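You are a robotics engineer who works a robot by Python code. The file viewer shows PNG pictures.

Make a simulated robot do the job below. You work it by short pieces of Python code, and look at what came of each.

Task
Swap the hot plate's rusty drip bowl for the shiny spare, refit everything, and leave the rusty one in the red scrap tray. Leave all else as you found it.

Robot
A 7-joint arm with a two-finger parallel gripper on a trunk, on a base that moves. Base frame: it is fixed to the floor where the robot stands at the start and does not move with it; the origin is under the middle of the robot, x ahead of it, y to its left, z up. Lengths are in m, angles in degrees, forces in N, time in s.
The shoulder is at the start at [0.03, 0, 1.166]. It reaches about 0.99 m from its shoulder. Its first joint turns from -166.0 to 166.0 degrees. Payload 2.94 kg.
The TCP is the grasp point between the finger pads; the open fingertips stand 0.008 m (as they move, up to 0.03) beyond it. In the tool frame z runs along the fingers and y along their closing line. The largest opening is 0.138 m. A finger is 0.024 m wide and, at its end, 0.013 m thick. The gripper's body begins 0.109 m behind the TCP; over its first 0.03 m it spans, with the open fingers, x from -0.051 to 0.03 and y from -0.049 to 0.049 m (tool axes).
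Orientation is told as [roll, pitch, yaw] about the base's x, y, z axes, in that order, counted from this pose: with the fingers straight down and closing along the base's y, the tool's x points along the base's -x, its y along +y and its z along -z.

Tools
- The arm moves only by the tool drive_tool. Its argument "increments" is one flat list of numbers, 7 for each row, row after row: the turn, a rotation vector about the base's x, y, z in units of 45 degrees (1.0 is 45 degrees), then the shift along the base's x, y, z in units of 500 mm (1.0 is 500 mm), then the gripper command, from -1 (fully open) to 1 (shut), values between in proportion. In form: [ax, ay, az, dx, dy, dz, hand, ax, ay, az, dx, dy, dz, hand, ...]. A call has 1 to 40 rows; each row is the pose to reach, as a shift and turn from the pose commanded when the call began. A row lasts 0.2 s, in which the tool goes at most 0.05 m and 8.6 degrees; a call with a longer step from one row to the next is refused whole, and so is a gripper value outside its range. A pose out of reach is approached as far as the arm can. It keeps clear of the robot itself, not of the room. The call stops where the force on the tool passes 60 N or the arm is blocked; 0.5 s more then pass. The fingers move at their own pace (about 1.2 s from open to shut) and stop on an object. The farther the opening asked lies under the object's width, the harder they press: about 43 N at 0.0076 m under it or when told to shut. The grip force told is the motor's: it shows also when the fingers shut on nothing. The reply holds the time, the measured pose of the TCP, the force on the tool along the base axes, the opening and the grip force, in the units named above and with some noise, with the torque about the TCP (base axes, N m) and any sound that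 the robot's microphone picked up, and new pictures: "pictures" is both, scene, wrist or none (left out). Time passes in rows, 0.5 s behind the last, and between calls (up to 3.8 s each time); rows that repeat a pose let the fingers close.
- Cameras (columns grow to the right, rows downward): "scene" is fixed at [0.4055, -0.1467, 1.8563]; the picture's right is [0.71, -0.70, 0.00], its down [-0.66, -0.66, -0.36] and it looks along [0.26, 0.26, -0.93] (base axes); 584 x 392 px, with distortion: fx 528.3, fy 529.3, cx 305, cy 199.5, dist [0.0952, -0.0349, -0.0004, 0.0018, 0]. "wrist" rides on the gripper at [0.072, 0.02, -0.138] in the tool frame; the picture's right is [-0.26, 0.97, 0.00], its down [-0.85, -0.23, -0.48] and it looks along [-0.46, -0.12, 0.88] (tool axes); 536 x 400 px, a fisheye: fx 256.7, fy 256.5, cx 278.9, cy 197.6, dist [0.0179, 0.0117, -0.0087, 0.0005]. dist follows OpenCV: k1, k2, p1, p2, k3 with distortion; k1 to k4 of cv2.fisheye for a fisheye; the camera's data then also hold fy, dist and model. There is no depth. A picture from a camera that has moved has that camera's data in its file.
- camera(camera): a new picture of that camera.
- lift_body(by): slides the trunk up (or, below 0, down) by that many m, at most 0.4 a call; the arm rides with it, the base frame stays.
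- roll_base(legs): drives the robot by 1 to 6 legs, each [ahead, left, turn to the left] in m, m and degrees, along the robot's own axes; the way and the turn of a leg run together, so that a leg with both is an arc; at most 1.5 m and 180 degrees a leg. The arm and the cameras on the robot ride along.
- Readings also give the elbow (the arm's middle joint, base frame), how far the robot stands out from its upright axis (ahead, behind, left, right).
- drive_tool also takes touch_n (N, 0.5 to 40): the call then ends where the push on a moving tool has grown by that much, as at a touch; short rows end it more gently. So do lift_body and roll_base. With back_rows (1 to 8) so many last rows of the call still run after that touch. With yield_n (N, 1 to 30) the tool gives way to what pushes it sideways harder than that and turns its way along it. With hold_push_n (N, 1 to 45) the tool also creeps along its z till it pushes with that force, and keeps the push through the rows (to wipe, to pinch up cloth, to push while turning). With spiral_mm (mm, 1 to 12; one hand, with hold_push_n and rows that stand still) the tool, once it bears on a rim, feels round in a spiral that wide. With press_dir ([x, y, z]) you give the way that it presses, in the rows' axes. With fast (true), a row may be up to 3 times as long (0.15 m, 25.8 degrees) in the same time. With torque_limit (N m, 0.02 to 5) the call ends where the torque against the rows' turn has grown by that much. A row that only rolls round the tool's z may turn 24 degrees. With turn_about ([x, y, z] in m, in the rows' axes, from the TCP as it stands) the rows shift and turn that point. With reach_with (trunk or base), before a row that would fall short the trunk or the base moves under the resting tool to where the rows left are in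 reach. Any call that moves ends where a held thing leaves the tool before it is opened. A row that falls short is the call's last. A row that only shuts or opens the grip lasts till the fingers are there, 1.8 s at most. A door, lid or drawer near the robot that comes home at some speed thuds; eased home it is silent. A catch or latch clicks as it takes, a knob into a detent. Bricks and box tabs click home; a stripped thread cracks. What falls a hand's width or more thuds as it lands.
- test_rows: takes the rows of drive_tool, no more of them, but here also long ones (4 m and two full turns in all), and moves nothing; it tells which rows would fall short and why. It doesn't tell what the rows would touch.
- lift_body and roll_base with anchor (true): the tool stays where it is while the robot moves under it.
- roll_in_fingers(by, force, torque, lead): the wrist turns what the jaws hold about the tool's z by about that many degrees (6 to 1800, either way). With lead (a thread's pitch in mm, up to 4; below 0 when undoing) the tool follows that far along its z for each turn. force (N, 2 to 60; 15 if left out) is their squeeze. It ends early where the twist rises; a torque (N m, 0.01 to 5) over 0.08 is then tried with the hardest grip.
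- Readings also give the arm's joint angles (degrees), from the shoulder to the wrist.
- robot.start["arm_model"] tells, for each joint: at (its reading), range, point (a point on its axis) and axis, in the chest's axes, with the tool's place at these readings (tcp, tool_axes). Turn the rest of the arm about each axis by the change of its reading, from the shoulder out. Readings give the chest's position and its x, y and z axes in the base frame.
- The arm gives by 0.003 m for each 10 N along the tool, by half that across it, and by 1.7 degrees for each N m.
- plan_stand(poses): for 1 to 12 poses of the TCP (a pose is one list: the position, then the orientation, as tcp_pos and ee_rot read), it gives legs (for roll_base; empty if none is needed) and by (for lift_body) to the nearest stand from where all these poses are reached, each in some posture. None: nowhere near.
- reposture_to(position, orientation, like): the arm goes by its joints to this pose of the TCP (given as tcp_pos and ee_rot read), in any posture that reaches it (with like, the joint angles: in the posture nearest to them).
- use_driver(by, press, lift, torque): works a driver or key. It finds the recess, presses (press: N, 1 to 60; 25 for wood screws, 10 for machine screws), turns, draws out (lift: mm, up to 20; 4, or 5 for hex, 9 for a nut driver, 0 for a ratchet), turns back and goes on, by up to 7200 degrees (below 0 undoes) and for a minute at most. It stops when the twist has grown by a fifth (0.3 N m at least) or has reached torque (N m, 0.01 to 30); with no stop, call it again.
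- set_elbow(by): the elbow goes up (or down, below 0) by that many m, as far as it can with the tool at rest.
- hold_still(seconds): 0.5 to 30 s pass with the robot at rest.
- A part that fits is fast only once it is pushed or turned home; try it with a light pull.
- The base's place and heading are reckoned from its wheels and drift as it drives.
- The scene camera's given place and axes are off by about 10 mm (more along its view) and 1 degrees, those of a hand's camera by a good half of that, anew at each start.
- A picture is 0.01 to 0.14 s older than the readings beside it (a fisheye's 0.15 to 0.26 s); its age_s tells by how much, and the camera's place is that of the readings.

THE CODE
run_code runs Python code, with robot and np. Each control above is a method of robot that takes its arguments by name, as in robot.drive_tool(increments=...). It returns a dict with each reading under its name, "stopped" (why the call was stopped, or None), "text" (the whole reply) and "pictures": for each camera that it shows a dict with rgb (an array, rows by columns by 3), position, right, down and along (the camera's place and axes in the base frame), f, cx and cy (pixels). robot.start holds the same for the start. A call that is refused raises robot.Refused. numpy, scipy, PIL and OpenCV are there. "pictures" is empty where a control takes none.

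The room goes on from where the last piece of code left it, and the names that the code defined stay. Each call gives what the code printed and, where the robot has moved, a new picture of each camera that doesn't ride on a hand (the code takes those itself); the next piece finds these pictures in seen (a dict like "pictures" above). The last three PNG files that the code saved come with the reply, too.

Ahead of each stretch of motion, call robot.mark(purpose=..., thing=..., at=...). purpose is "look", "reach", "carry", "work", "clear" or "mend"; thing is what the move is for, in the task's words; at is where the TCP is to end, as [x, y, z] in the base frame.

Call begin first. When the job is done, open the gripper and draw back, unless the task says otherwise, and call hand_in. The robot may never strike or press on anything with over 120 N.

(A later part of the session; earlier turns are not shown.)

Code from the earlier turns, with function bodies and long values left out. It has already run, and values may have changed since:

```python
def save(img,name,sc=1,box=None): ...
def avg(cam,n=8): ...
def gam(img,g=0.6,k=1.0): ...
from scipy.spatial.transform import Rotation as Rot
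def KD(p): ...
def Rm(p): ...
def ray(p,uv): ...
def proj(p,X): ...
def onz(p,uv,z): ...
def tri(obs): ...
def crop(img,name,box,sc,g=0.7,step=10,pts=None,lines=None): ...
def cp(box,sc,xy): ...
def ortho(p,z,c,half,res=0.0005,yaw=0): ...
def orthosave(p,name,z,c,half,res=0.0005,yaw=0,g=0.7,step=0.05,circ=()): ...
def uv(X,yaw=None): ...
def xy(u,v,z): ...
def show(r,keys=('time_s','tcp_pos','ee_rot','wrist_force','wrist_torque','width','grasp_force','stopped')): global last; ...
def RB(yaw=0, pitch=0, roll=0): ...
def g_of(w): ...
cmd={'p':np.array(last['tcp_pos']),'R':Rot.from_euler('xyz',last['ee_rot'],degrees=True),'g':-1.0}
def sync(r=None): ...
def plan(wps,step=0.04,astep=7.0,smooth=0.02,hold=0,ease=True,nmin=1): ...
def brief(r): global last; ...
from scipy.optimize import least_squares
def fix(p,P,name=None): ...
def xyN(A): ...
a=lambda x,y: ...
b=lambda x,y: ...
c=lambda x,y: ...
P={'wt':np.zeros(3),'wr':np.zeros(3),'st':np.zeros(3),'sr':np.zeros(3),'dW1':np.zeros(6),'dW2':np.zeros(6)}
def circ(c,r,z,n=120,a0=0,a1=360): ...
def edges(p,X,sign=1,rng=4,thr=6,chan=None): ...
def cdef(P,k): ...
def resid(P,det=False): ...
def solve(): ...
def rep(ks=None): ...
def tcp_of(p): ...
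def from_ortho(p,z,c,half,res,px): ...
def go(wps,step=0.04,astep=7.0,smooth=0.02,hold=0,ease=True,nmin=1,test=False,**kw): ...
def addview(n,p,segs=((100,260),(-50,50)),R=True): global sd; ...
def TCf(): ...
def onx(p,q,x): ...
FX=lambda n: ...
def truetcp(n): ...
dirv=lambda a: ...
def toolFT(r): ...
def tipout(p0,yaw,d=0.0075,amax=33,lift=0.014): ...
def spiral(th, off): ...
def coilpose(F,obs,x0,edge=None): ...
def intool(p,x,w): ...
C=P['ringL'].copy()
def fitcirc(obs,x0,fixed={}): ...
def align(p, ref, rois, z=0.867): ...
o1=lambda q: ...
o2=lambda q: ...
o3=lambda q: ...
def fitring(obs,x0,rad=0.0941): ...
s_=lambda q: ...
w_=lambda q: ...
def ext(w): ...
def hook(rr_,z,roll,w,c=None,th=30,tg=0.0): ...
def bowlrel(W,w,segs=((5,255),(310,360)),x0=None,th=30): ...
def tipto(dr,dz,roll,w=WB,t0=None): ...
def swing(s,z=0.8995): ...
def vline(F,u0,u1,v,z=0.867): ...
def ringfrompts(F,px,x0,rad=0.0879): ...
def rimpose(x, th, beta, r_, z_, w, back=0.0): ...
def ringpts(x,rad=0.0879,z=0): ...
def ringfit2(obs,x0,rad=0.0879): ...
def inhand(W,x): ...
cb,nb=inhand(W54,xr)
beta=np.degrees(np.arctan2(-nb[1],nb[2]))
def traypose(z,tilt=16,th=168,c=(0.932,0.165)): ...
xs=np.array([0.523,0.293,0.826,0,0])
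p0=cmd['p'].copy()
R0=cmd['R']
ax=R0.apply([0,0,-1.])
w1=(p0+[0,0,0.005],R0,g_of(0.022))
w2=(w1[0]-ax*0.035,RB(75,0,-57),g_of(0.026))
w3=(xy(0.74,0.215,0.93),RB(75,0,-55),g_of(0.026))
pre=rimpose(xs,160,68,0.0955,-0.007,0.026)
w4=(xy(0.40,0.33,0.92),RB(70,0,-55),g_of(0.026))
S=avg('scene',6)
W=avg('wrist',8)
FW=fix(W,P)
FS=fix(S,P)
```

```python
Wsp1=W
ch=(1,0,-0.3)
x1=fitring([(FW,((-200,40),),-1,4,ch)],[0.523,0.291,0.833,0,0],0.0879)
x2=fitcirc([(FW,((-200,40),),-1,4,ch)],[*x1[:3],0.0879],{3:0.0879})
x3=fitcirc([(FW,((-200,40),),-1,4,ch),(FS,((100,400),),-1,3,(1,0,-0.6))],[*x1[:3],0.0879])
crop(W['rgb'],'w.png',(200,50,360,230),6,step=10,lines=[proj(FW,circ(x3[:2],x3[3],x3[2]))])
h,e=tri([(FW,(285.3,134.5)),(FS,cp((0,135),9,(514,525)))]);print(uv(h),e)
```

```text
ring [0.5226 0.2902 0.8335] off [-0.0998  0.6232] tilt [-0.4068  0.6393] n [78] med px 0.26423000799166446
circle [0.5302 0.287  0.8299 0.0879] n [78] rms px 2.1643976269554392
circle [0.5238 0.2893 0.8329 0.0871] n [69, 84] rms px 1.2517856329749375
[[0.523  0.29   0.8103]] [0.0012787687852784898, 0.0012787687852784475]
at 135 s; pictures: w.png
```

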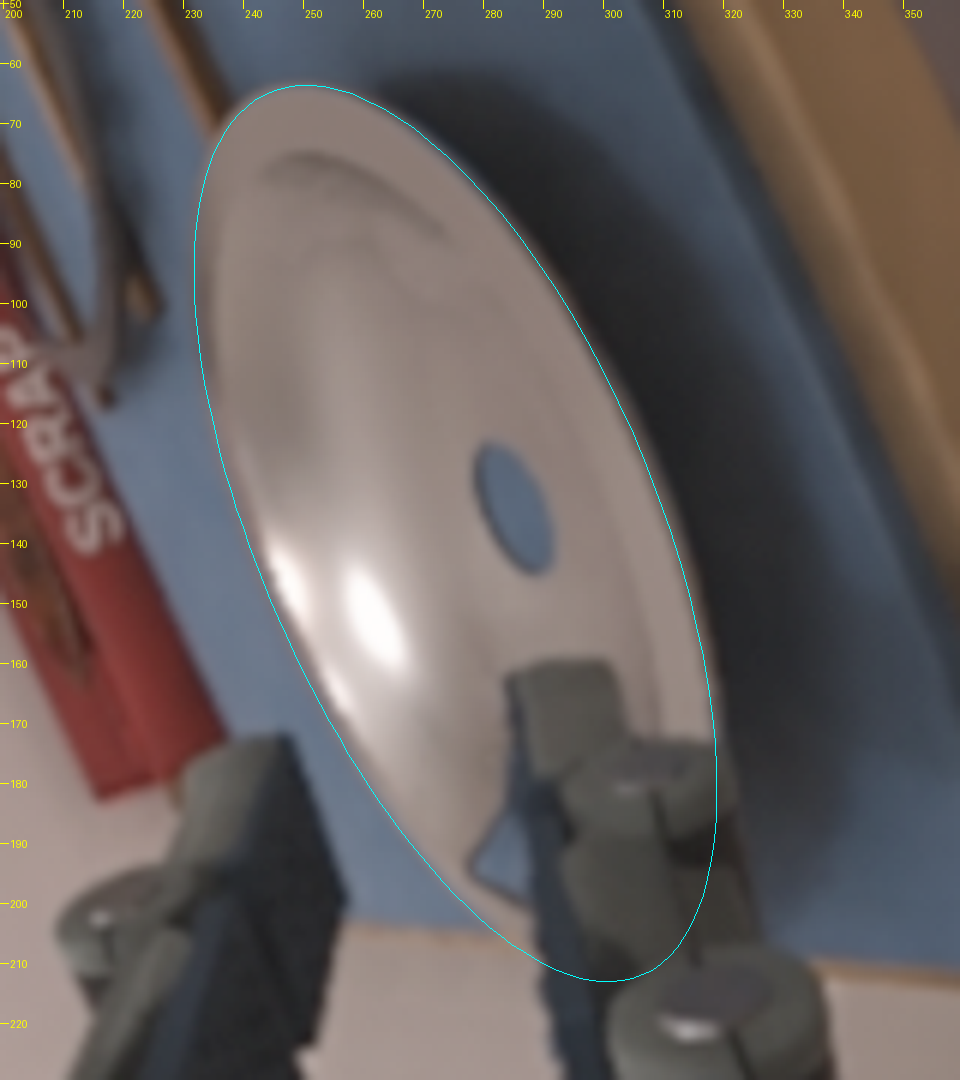

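```python
print(uv(tcp_of(W)[0]),tcp_of(W)[1],cb,nb,beta)
xs=np.array([0.5228,0.290,0.833,0,0])
pre=rimpose(xs,160,68,0.099,-0.007,0.026);gr=rimpose(xs,160,68,0.0745,-0.005,0.026)
def wellpose(z,tilt=10,th=90,c=None):
    R=RB(th-90,0,-(beta-tilt));return (xy(*(C if c is None else c),z)-R.apply(cb),R)
go([pre,gr,(gr[0]+[0,0,0.07],gr[1]),wellpose(0.93),wellpose(0.884)],test=True)
r=go([((xy(0.405,0.333,0.872)),RB(70,0,-65),None),pre],step=0.02,smooth=0.01)
W=avg('wrist',8);FW=fix(W,P);print(uv(tcp_of(W)[0]),tcp_of(W)[1])
crop(W['rgb'],'w.png',(180,50,360,260),5,step=10,lines=[proj(FW,ringpts(xs))])
```

```text
[[0.4117 0.3305 0.8954]] [-59.9402  -0.1528  98.4691] [-0.0025 -0.0215 -0.0978] [-0.0024 -0.9763  0.2163] 77.50932777514399
21 every row is in reach
t 136.0 uvz [0.4094 0.3325 0.8509] rot [-67.9, 0.3, 98.3] F(uvz) [ 0.1 -0.6 -0.3] T [-0.   -0.01 -0.02] w 0.0253 gf 0.0
    joint angles: [-104.9, 66.4, -20.3, 112.8, -58.7, 52.6, 77.6] | joints allow a turn about the tool's z of: [0.0, -260.0]
    cmd [0.4082 0.3317 0.8493]
[[0.4084 0.3306 0.8492]] [-67.946    0.1506  98.2338]
at 136 s; pictures: scene, w.png
```

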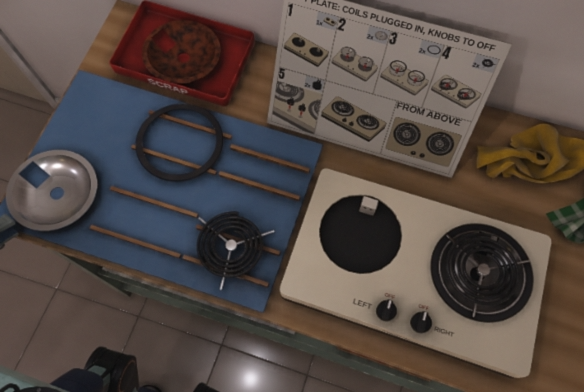

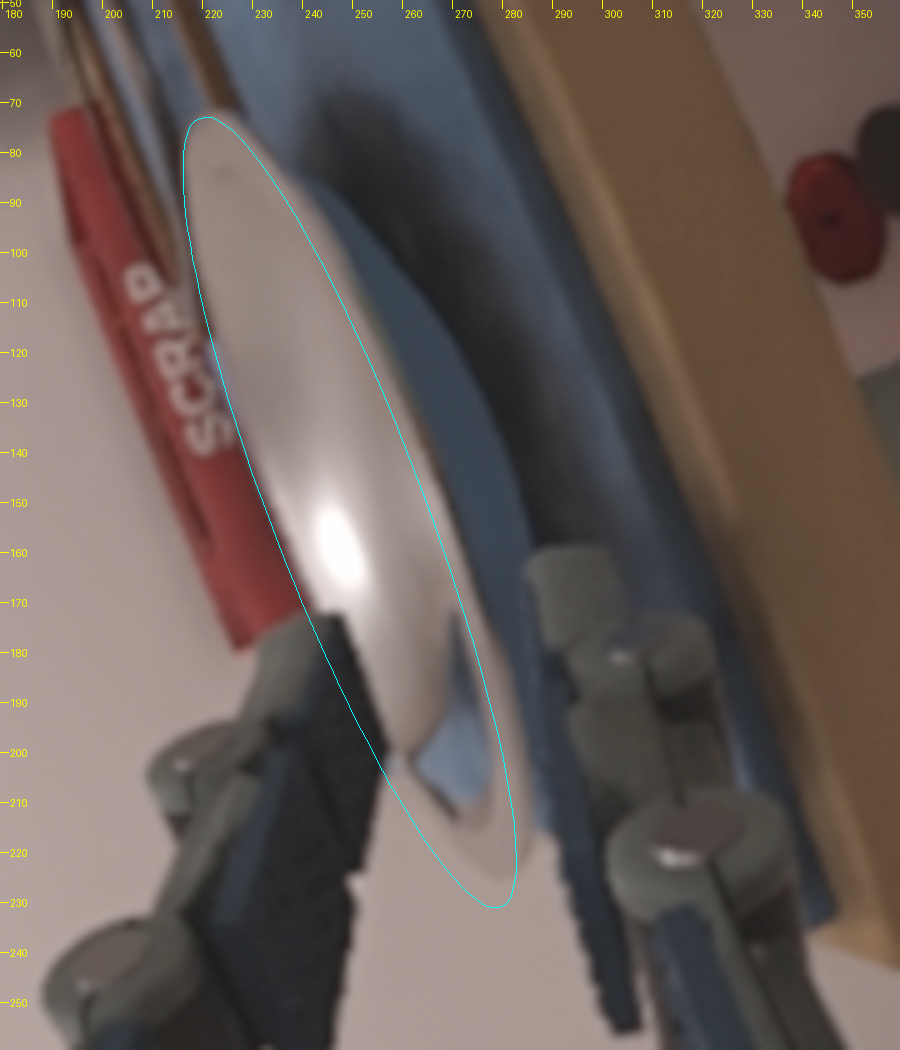

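```python
def fitpts(obs,x0,rad=0.0879,prior=None):
    def f(x):
        r=[]
        for F,E,sg in obs:
            t=np.radians(np.linspace(0,360,2000));Q=proj(F,xyN(Rot.from_rotvec([x[3],x[4],0]).apply(np.c_[rad*np.cos(t),rad*np.sin(t),0*t])+x[:3]))
            E=np.array(E,float);i=np.clip(np.linalg.norm(E[:,None]-Q[None],axis=2).argmin(1),1,len(Q)-2);tt=Q[i+1]-Q[i-1];tt/=np.linalg.norm(tt,axis=1,keepdims=True);e=E-Q[i];r.append((e[:,0]*tt[:,1]-e[:,1]*tt[:,0])/sg)
        if prior is not None: r.append(prior(x))
        return np.concatenate(r)
    s=least_squares(f,x0,x_scale=[.01]*3+[.1]*2,loss='soft_l1');print('fit',s.x[:3],np.degrees(s.x[3:]),'rms',np.sqrt(np.mean(s.fun**2)),'sd',np.sqrt(np.diag(np.linalg.pinv(s.jac.T@s.jac))));return s.x
E=[(238,85),(251,111),(270,157),(280,180),(286,210),(279,225.3),(222,71.5),(216,85),(222.5,120),(238.3,166),(259,202)]
xa=fitpts([(FW,E,0.7)],xs)
xb=fitpts([(FW,E,0.7)],xs,prior=lambda x:x[3:]/0.005)
crop(W['rgb'],'w.png',(180,50,360,260),5,step=10,lines=[proj(FW,ringpts(xb))],pts=E)
print(uv(np.array(P['spare'])) if len(P['spare'])==3 else P['spare'])
```

```text
fit [0.5261 0.287  0.83  ] [-1.5612 -0.5667] rms 1.2388568632926416 sd [0.0023 0.0007 0.0005 0.0061 0.0076]
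fit [0.5258 0.287  0.83  ] [-1.2596 -0.276 ] rms 1.729404104555392 sd [0.0025 0.0009 0.0006 0.0066 0.0057]
[0.5233 0.2905 0.8349 0.0887]
at 136 s; pictures: w.png
```

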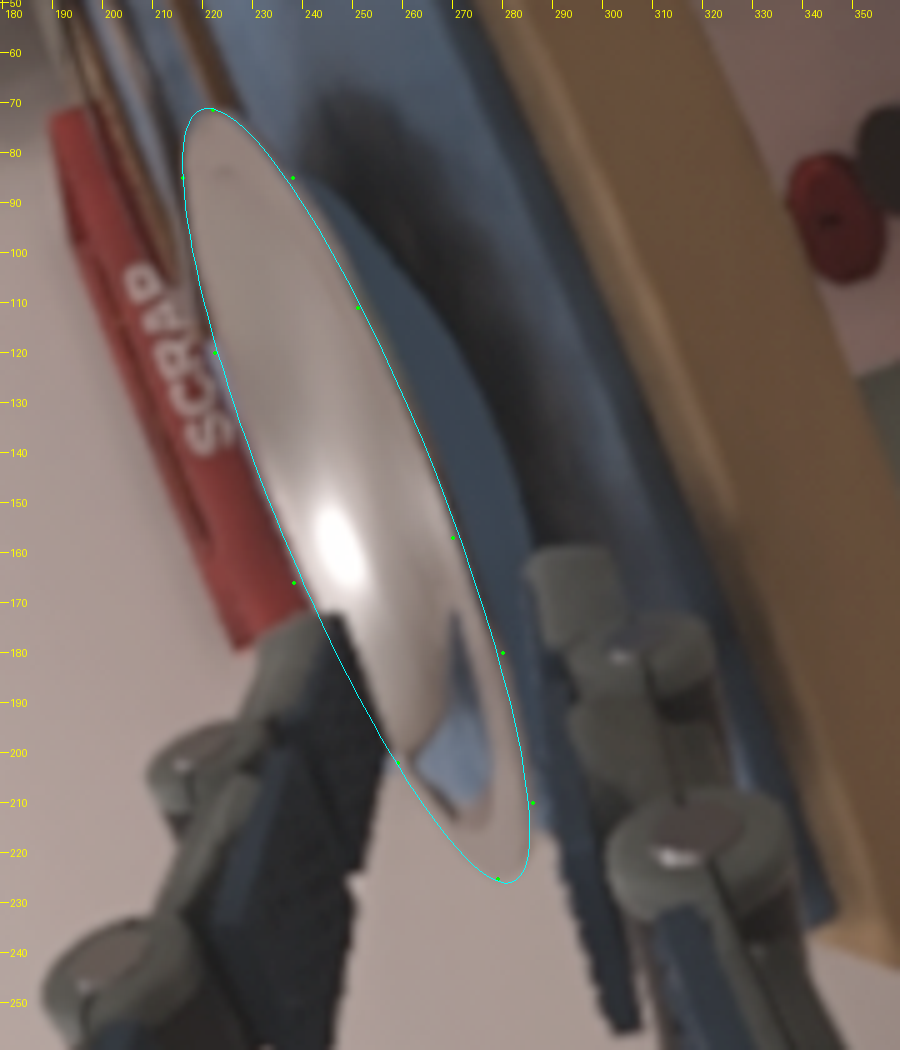

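```python
xs=np.array([0.5255,0.2875,0.8305,0,0])
gr=rimpose(xs,160,70,0.0745,-0.005,0.026)
r=go([rimpose(xs,160,69,0.0925,-0.007,0.026),gr],step=0.007,smooth=0.004)
W=avg('wrist',4);FW=fix(W,P)
crop(W['rgb'],'w0.png',(180,50,360,260),4,step=10,lines=[proj(FW,ringpts(xs))])
r=go([(cmd['p']+[0,0,0.002],None,1.0)],nmin=3,hold=2)
W=avg('wrist',8);FW=fix(W,P)
crop(W['rgb'],'w.png',(180,50,360,260),5,step=10)
```

```text
t 137.4 uvz [0.4331 0.3218 0.8478] rot [-69.8, 0.1, 98.3] F(uvz) [-0.7  0.2 -0.3] T [ 0.    0.   -0.02] w 0.0253 gf 0.0
    joint angles: [-104.0, 68.6, -22.4, 112.9, -61.0, 51.1, 79.2] | joints allow a turn about the tool's z of: [10.0, -260.0]
    cmd [0.4332 0.3211 0.848 ]
t 139.4 uvz [0.4343 0.3217 0.8503] rot [-70.2, 0.2, 98.3] F(uvz) [ 0.3 -0.3  0.9] T [-0.11 -0.19  0.04] w 0.0048 gf 41.5
    mean force: [0.51, -0.11, 0.72] | joint angles: [-104.1, 68.6, -22.6, 112.9, -61.0, 51.4, 79.2] | joints allow a turn about the tool's z of: [10.0, -260.0]
    cmd [0.4332 0.3211 0.85  ]
at 139 s; pictures: scene, w0.png, w.png
```

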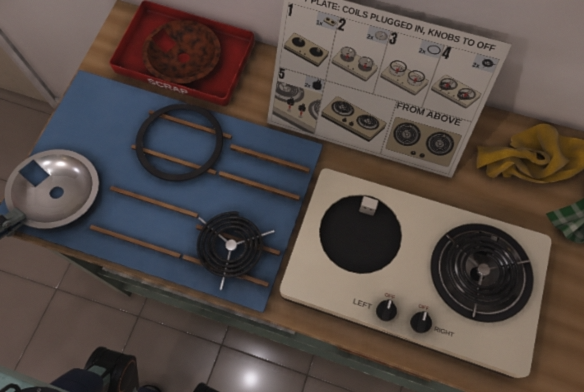

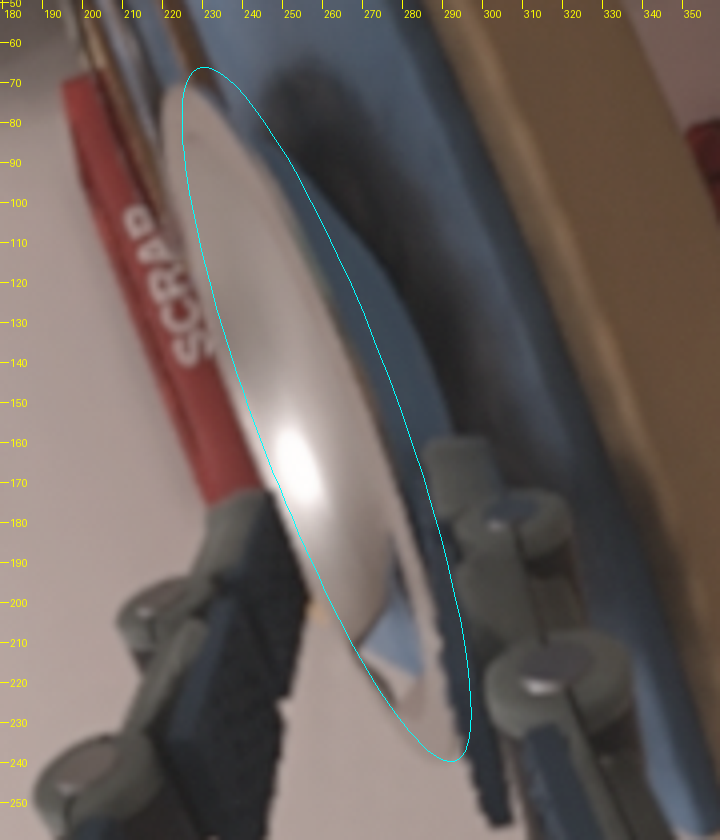

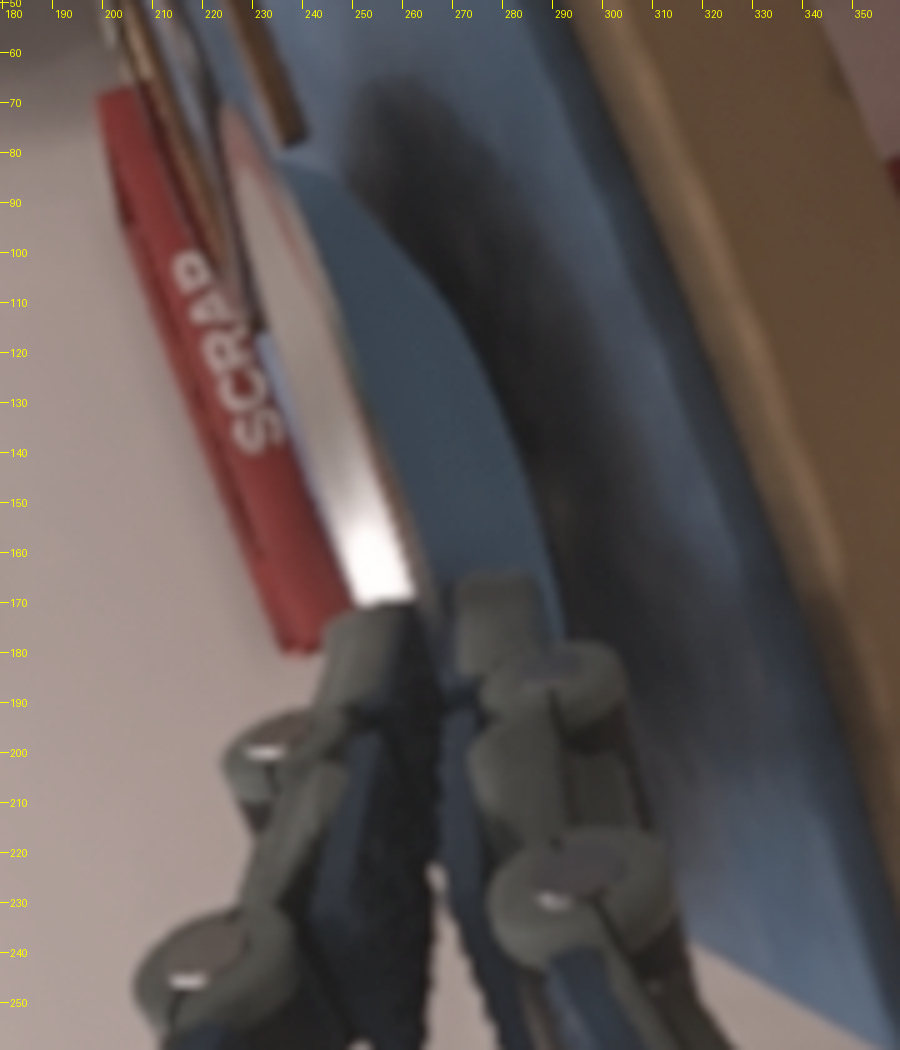

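```python
robot.mark(purpose='carry',thing='shiny spare drip bowl',at=wellpose(0.884)[0].tolist())
wp=[(cmd['p']+[0,0,0.055],RB(70,0,-68)),(xy(0.47,0.20,0.95),RB(55,0,-67.5)),wellpose(0.925)]
go(wp,test=True,step=0.035,astep=5)
r=go(wp,step=0.035,astep=5)
S=avg('scene',8);FS=fix(S,P);W=avg('wrist',8);FW=fix(W,P)
crop(W['rgb'],'w.png',(0,0,536,400),2,step=50)
crop(S['rgb'],'s.png',(290,170,430,300),7,step=10)
```

```text
20 every row is in reach
t 144.0 uvz [ 0.6237 -0.2358  0.9437] rot [-67.0, 0.1, 28.6] F(uvz) [-0.8  0.8 -1.2] T [ 0.08 -0.01  0.02] w 0.0048 gf 41.3
    joint angles: [-30.6, 63.6, -39.6, 100.5, -50.1, 43.4, 48.9] | joints allow a turn about the tool's z of: [200.0, -230.0]
    cmd [ 0.6248 -0.2345  0.9426]
at 144 s; pictures: scene, w.png, s.png
```

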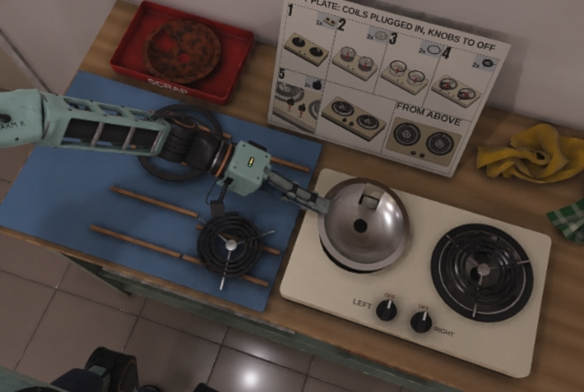

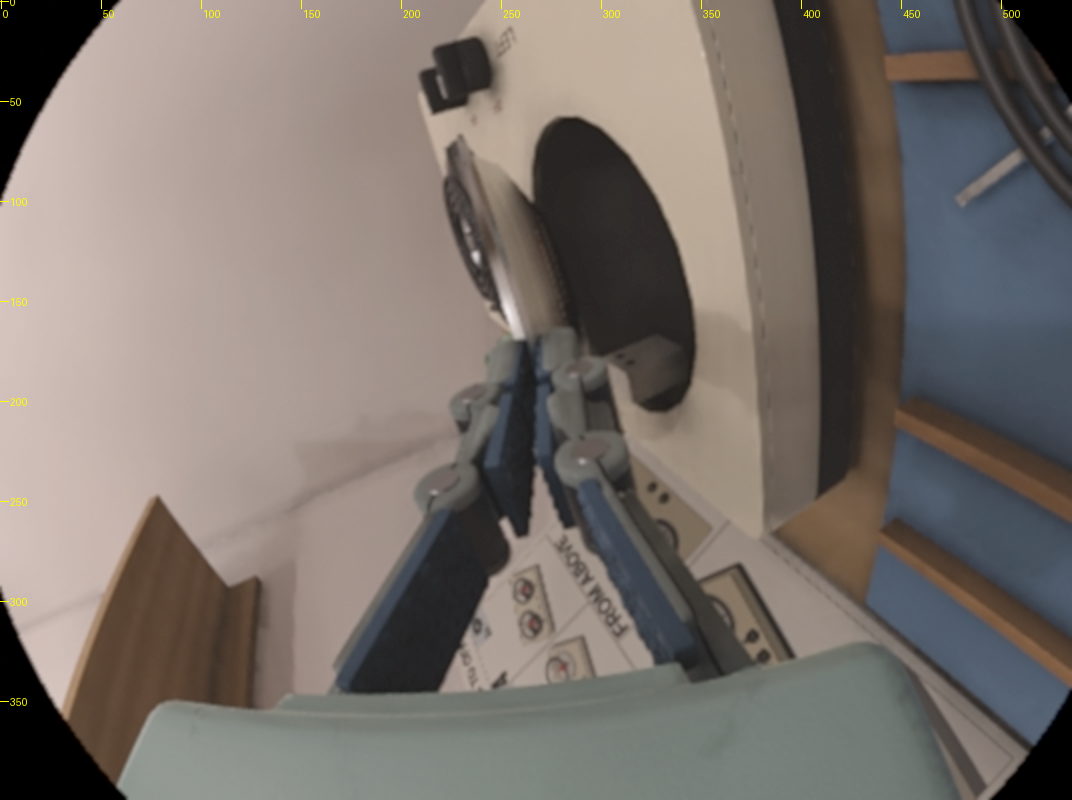

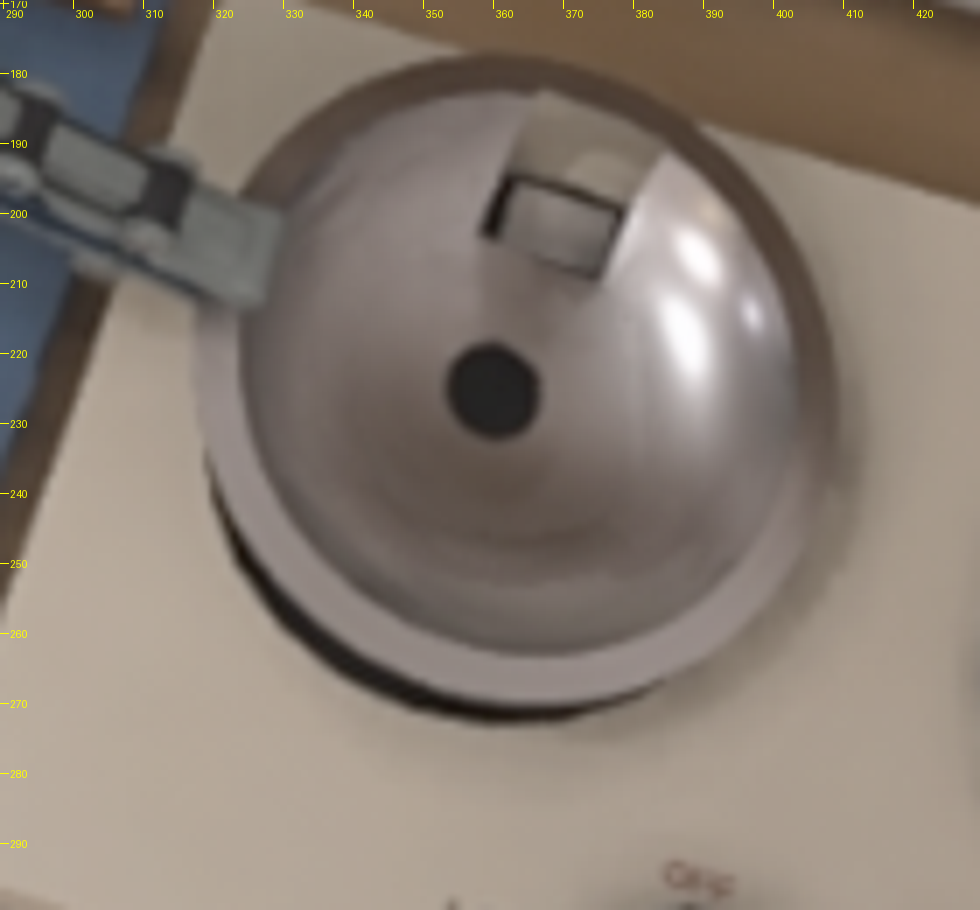

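```python
crop(W['rgb'],'w.png',(200,50,360,220),6,step=10)
bx=(290,170)
Eo=[cp(bx,7,q) for q in [(300,128),(400,70),(790,232),(825,315),(837,420),(620,694),(530,707),(420,692),(300,625),(225,510),(195,380)]]
xq=fitpts([(FS,Eo,0.4)],[*C,0.925,np.radians(10),0],prior=lambda x:np.r_[(x[2]-0.926)/0.001,(x[3]-np.radians(9))/0.01,x[4]/0.005])
def onbowl(F,px,x,z):
    Rb=Rot.from_rotvec([x[3],x[4],0]);n=xyN(Rb.apply([0,0,1.]))[0];c=xyN(x[:3])[0]+n*z;d=ray(F,px);s=((c-F['position'])@n)/(d@n);return Rb.inv().apply(uv(F['position']+d*s[:,None])-x[:3])
print('outer corners',onbowl(FS,[cp(bx,7,(538,90)),cp(bx,7,(673,140))],xq,-0.001))
print('inner corners',onbowl(FS,[cp(bx,7,(478,236)),cp(bx,7,(603,282))],xq,-0.021))
print('hole',onbowl(FS,[cp(bx,7,(493,391))],xq,-0.023))
sock=[[C[0]+a,C[1]+b,0.8716] for a,b in((0.053,0.0157),(0.0745,0.0157),(0.0745,-0.0157),(0.053,-0.0157),(0.053,0.0157))]
crop(S['rgb'],'s.png',(290,170,430,300),7,step=10,lines=[proj(FS,ringpts(xq)),proj(FS,ringpts(xq,0.076)),proj(FS,xyN(sock)),proj(FS,circ(C,0.08,0.867))])
```

```text
fit [ 0.6213 -0.333   0.9258] [ 9.2053 -0.0502] rms 1.4841988177372358 sd [0.0006 0.0006 0.001  0.0098 0.005 ]
outer corners [[ 0.0791  0.0171 -0.001 ]
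 [ 0.0793 -0.0219 -0.001 ]]
inner corners [[ 0.0413  0.0176 -0.021 ]
 [ 0.0416 -0.0187 -0.021 ]]
hole [[ 0.0017  0.0008 -0.023 ]]
at 144 s; pictures: w.png, s.png
```

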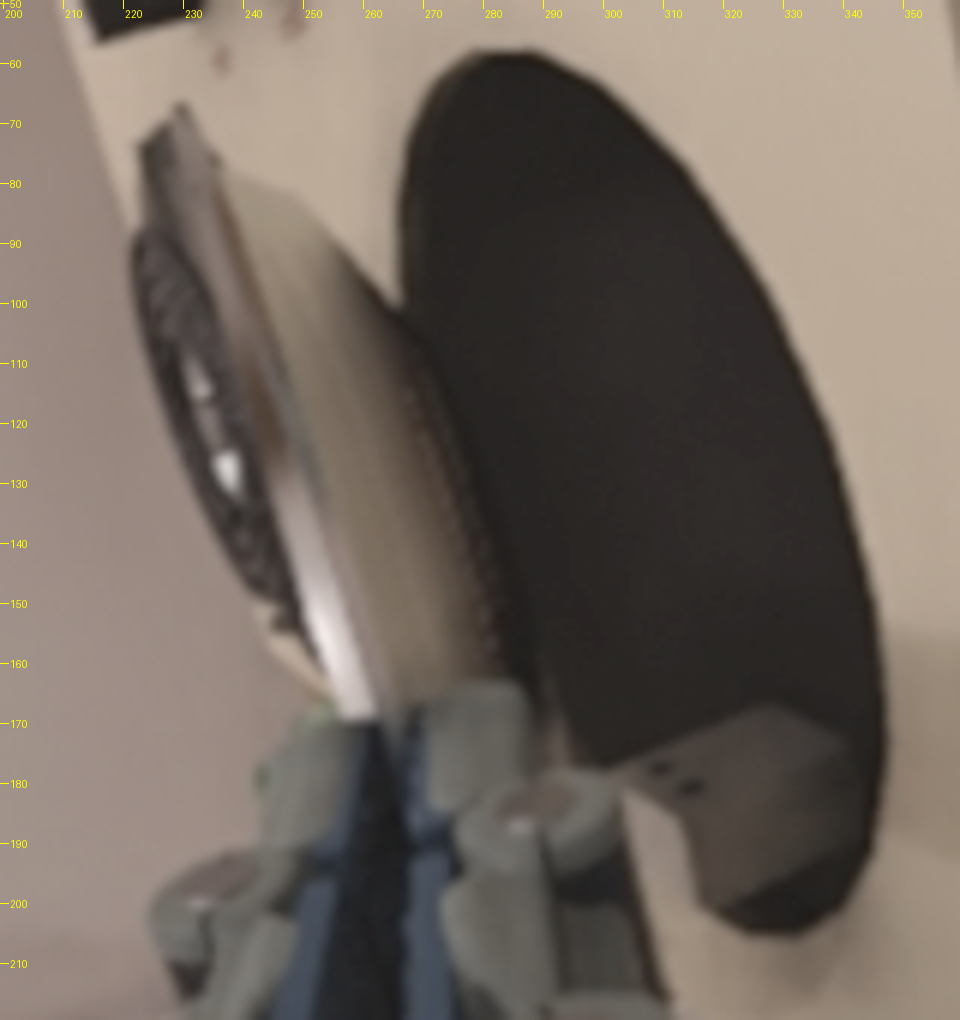

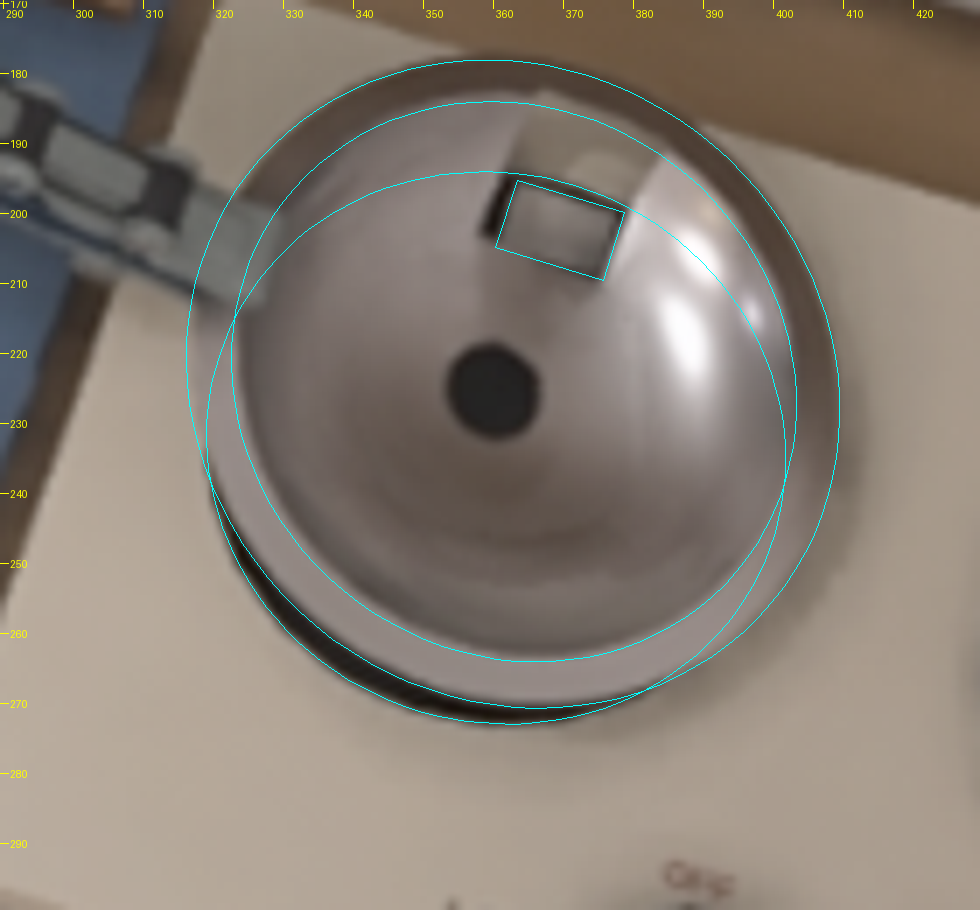

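```python
cb=cmd['R'].inv().apply(xy(0.6222,-0.3332,0.9258)-cmd['p']);beta=76.7;print(cb)
r=go([wellpose(0.893,7,90.8)],step=0.012)
S=avg('scene',8);FS=fix(S,P)
crop(S['rgb'],'s0.png',(290,170,430,300),7,step=10,lines=[proj(FS,ringpts(np.array([*C,0.893,np.radians(7),0])))])
print(r['wrist_force'])
```

```text
[-0.0026 -0.0223 -0.0976]
t 145.4 uvz [ 0.6241 -0.2332  0.9065] rot [-69.4, -0.1, 29.6] F(uvz) [-0.5 -0.7 -0.4] T [ 0.06  0.   -0.05] w 0.0048 gf 41.6
    joint angles: [-31.5, 70.3, -39.4, 98.6, -50.3, 42.7, 53.7] | joints allow a turn about the tool's z of: [190.0, -240.0]
    cmd [ 0.6236 -0.2338  0.906 ]
[-0.1, -0.9, -0.4]
at 145 s; pictures: scene, s0.png
```

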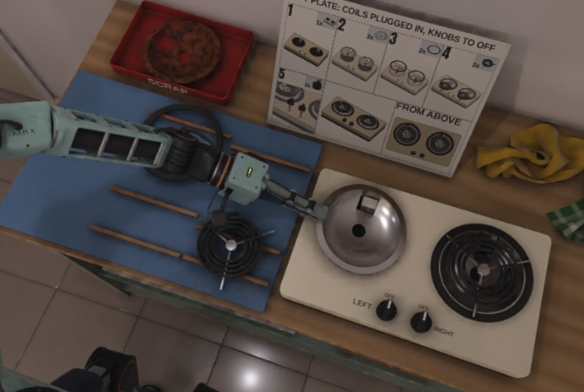

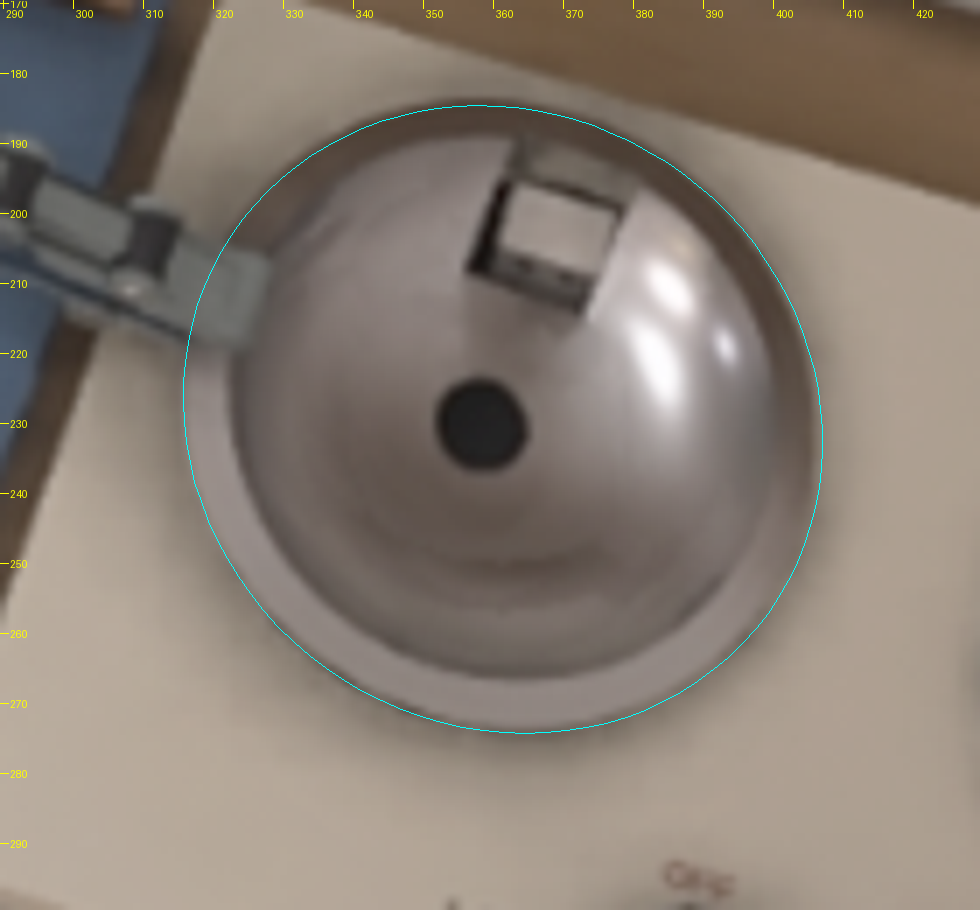

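```python
c2=C+np.array([-0.0008,-0.0004])
r=go([wellpose(0.886,6.5,90.4,c2),wellpose(0.876,6.5,90.4,c2)],step=0.003,smooth=0,touch_n=3)
S=avg('scene',8);FS=fix(S,P);W=avg('wrist',6)
print('centre',uv(cmd['p']+cmd['R'].apply(cb)))
crop(S['rgb'],'s0.png',(290,170,430,300),7,step=10,lines=[proj(FS,ringpts(np.array([*C,0.879,np.radians(6.5),0])))])
crop(W['rgb'],'w.png',(180,30,400,300),4,step=20)
```

```text
t 147.7 uvz [ 0.6246 -0.2331  0.8915] rot [-70.7, 0.0, 29.2] F(uvz) [-0.1 -0.5  1.3] T [-0.35  0.01  0.09] w 0.0048 gf 40.8
    joint angles: [-31.3, 73.3, -39.0, 96.6, -49.6, 43.8, 54.8] | joints allow a turn about the tool's z of: [190.0, -240.0] | stopped in row 8: the force on the tool changed by as much as was asked; the commanded pose now lies on the row's line, as far along as the tool got
    cmd [ 0.6235 -0.2341  0.8915]
centre [[ 0.6216 -0.3335  0.8794]]
at 148 s; pictures: scene, s0.png, w.png
```

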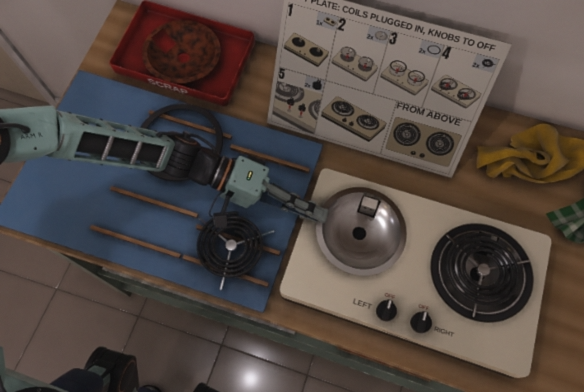

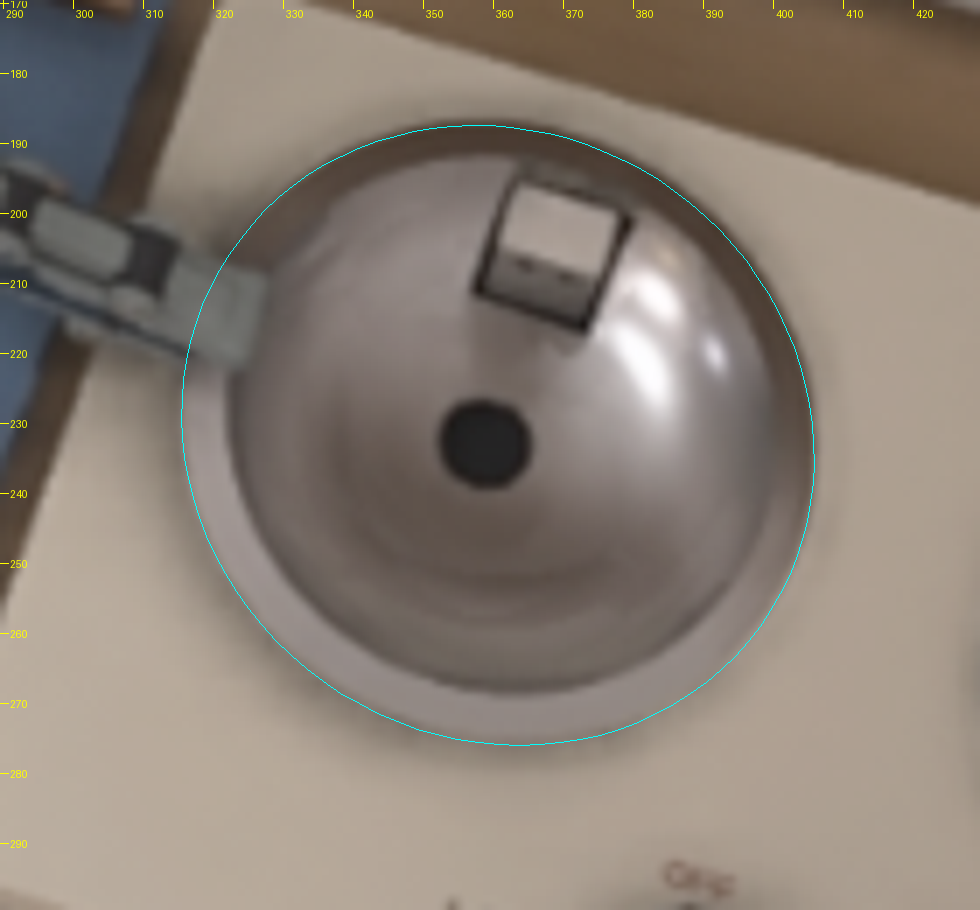

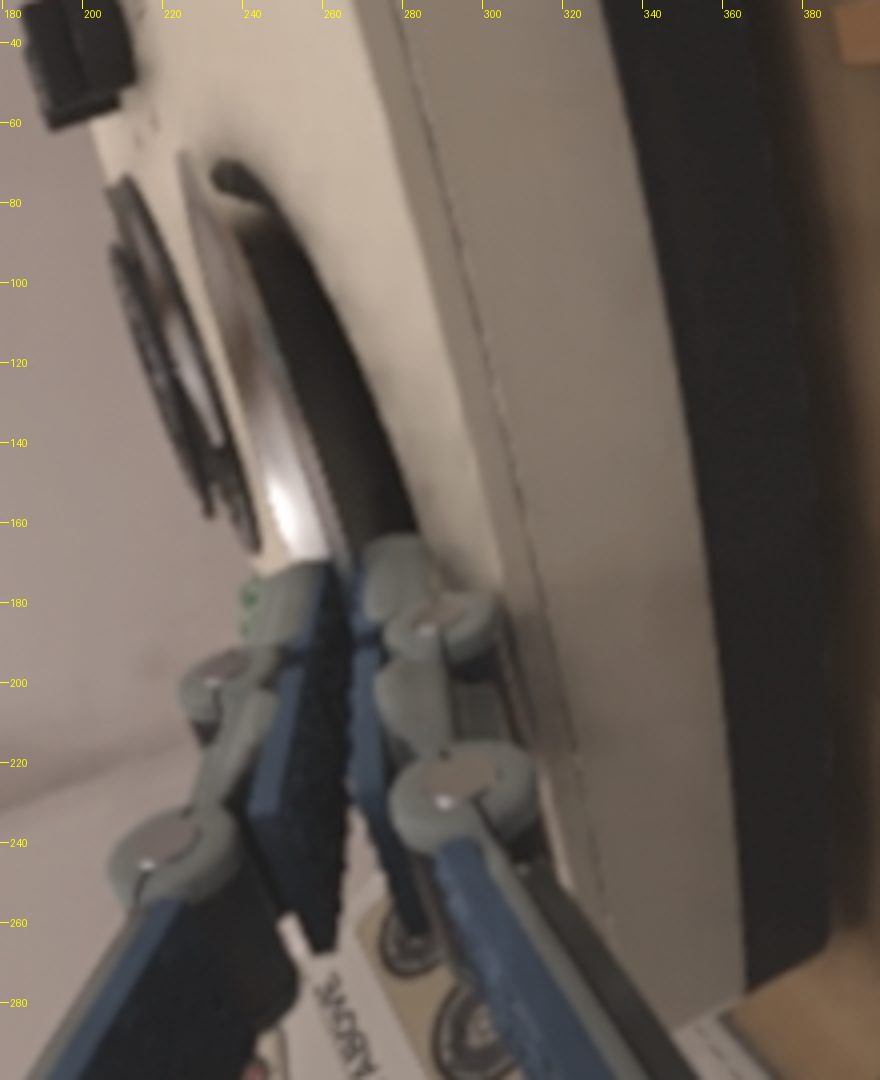

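```python
def gorows(L,test=False,**kw):
    rows=np.array([np.r_[np.degrees((R*cmd['R'].inv()).as_rotvec())/45,(p-cmd['p'])/0.5,g] for p,R,g in L])
    if test: print(robot.test_rows(increments=rows.ravel().tolist())['text']);return
    r=robot.drive_tool(increments=rows.ravel().tolist(),**kw);brief(r)
    i=len(L)-1
    if r['stopped']:
        i=int(np.argmin([np.linalg.norm(p-np.array(r['tcp_pos'])) for p,R,g in L]));print('stopped near row',i)
    cmd['p'],cmd['R'],cmd['g']=L[i];return r
p0,R0=cmd['p'].copy(),cmd['R'];K0=uv(p0+R0.apply([0,0.0024,-0.014]))[0];print(K0,K0[1]-C[1])
def relpose(roll,w,dv=0,zc=0.8700):
    R=RB(0.4,0,-roll);p=xy(K0[0],K0[1]+dv,0)-R.apply([0,w/2,-0.014]);p[2]=zc-R.apply([0,w/2+0.013,-0.030])[2];return (p,R,g_of(w))
L=[(p0+[0,0,0.003],R0,1.0),relpose(69,0.014,0,0.869),relpose(66,0.022)]+[relpose(a,0.022) for a in(61,56,51,47)]+[relpose(45,0.022,d) for d in(0.002,0.005,0.008,0.011,0.014,0.018)]+[relpose(44,0.022,0.024,0.873),relpose(42,0.022,0.032,0.885),relpose(40,0.028,0.04,0.90)]
for l in L: print(uv(l[0])[0])
gorows(L,test=True)
robot.mark(purpose='clear',thing='shiny spare drip bowl',at=L[-1][0].tolist())
r=gorows(L)
S=avg('scene',8);FS=fix(S,P);W=avg('wrist',8);FW=fix(W,P)
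crop(S['rgb'],'s0.png',(290,170,430,300),7,step=10,lines=[proj(FS,ringpts(np.array([*C,0.8687,0,0])))])
crop(W['rgb'],'w.png',(150,20,370,240),4.5,step=20,lines=[proj(FW,ringpts(np.array([*C,0.8687,0,0])))])
```

```text
[ 0.6236 -0.2464  0.8845] 0.08661209232695538
[ 0.6235 -0.2341  0.8945]
[ 0.6236 -0.2359  0.8984]
[ 0.6236 -0.2381  0.9041]
[ 0.6236 -0.2395  0.9055]
[ 0.6236 -0.241   0.9067]
[ 0.6236 -0.2425  0.9075]
[ 0.6236 -0.2437  0.908 ]
[ 0.6236 -0.2423  0.9082]
[ 0.6236 -0.2393  0.9082]
[ 0.6236 -0.2363  0.9082]
[ 0.6236 -0.2333  0.9082]
[ 0.6236 -0.2303  0.9082]
[ 0.6236 -0.2263  0.9082]
[ 0.6236 -0.2206  0.9113]
[ 0.6236 -0.2133  0.9234]
[ 0.6236 -0.2082  0.9403]
every row is in reach
t 151.4 uvz [ 0.6244 -0.2082  0.9397] rot [-39.8, -0.2, 28.9] F(uvz) [ 0.7  0.6 -0.5] T [-0.   -0.02  0.  ] w 0.0279 gf 0.2
    joint angles: [-13.5, 44.2, -24.2, 103.2, -40.0, 37.3, 26.7] | joints allow a turn about the tool's z of: [220.0, -210.0]
at 151 s; pictures: scene, s0.png, w.png
```

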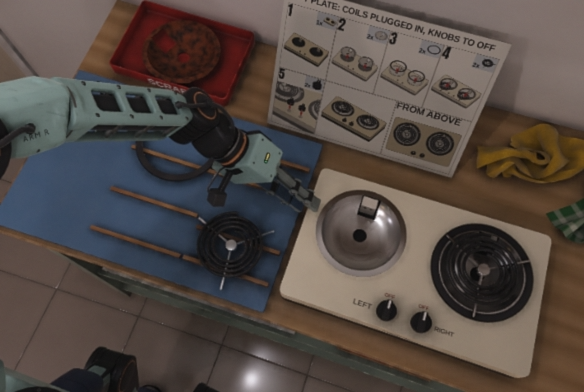

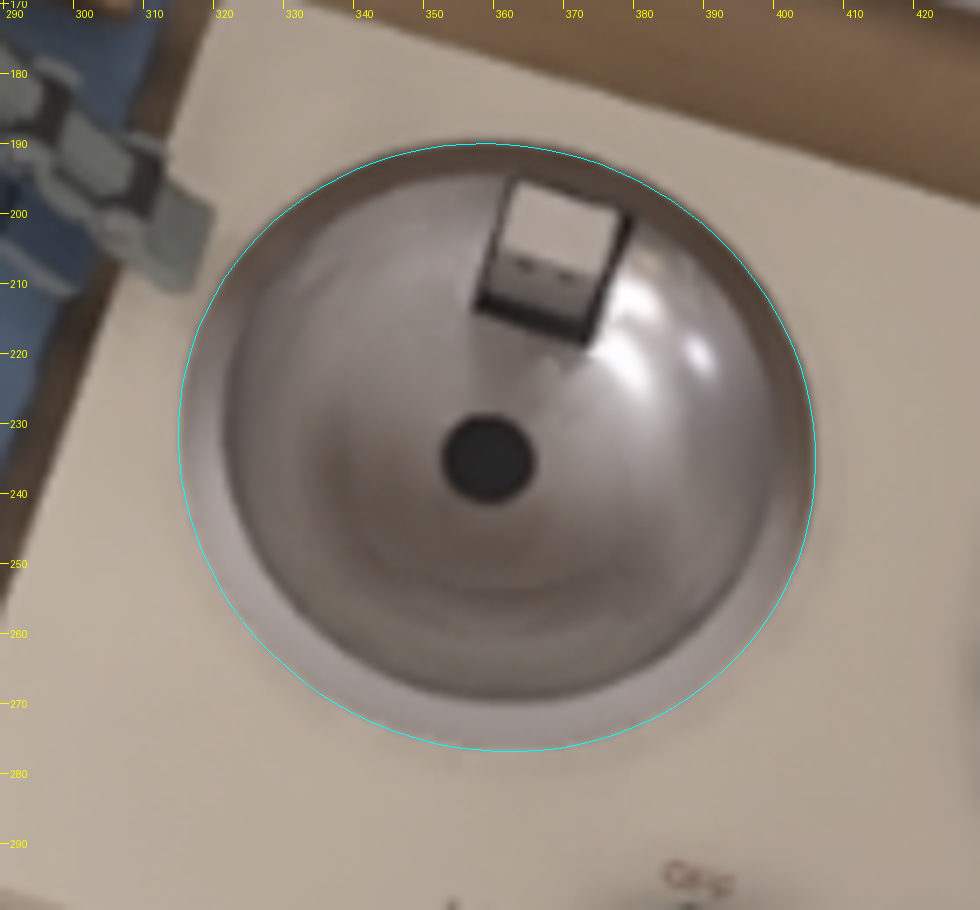

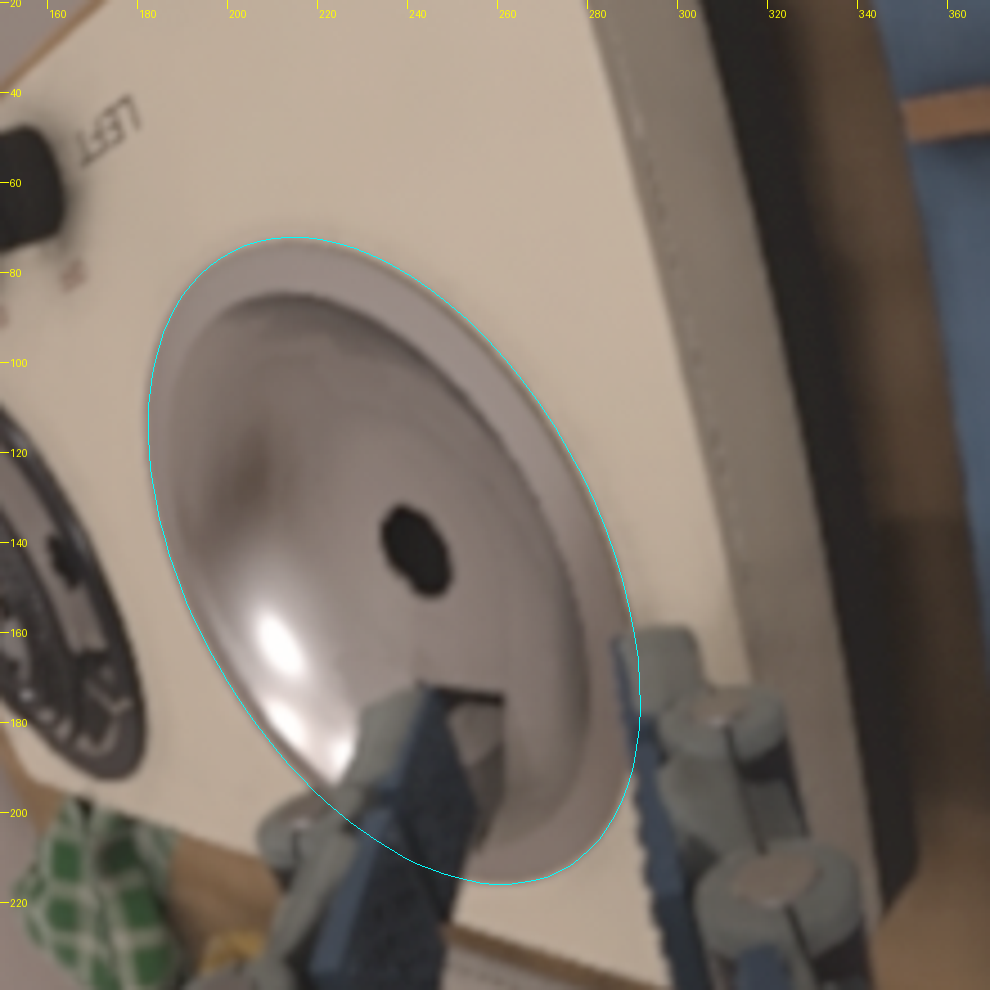

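```python
xbw=fitring([(FW,((130,330),),1,3,None)],[*C,0.8687,0,0],0.0879)
xbs=fitcirc([(FS,((-70,80),(170,250)),1,3,None)],[*C,0.8687,0.0879],{2:0.8687})
Sbowl,Wbowl=S,W
Gr=xy(0.716,0.096+0.0862,0.8385)
robot.mark(purpose='reach',thing='trim ring',at=Gr.tolist())
wp=[(xy(0.655,-0.08,0.945),RB(0,0,-22),None),(xy(0.712,0.165,0.925),RB(0),None),(Gr+[0,0,0.045],RB(0),g_of(0.034))]
go(wp,test=True)
r=go(wp,step=0.045)
S=avg('scene',6);FS=fix(S,P);W=avg('wrist',8);FW=fix(W,P)
xr=np.array([0.716,0.096,0.8135,0,0])
crop(W['rgb'],'w.png',(0,0,536,400),2,step=50,lines=[proj(FW,ringpts(xr,0.0941))])
```

```text
ring [ 0.6227 -0.3306  0.8704] off [0.0003 0.0025] tilt [-0.1324  0.9842] n [62] med px 0.11615516287502788
circle [ 0.6232 -0.3329  0.8687  0.0883] n [76] rms px 0.13765311578149575
13 every row is in reach
t 154.1 uvz [0.7144 0.1815 0.8849] rot [-0.1, 0.1, 28.0] F(uvz) [ 0.1 -1.1  1.2] T [ 0.01 -0.02 -0.01] w 0.0336 gf 0.0
    joint angles: [-13.8, 54.1, 5.4, 75.2, -5.8, 51.0, 19.0] | joints allow a turn about the tool's z of: [190.0, -220.0]
    cmd [0.716  0.1822 0.8835]
at 154 s; pictures: scene, w.png
```

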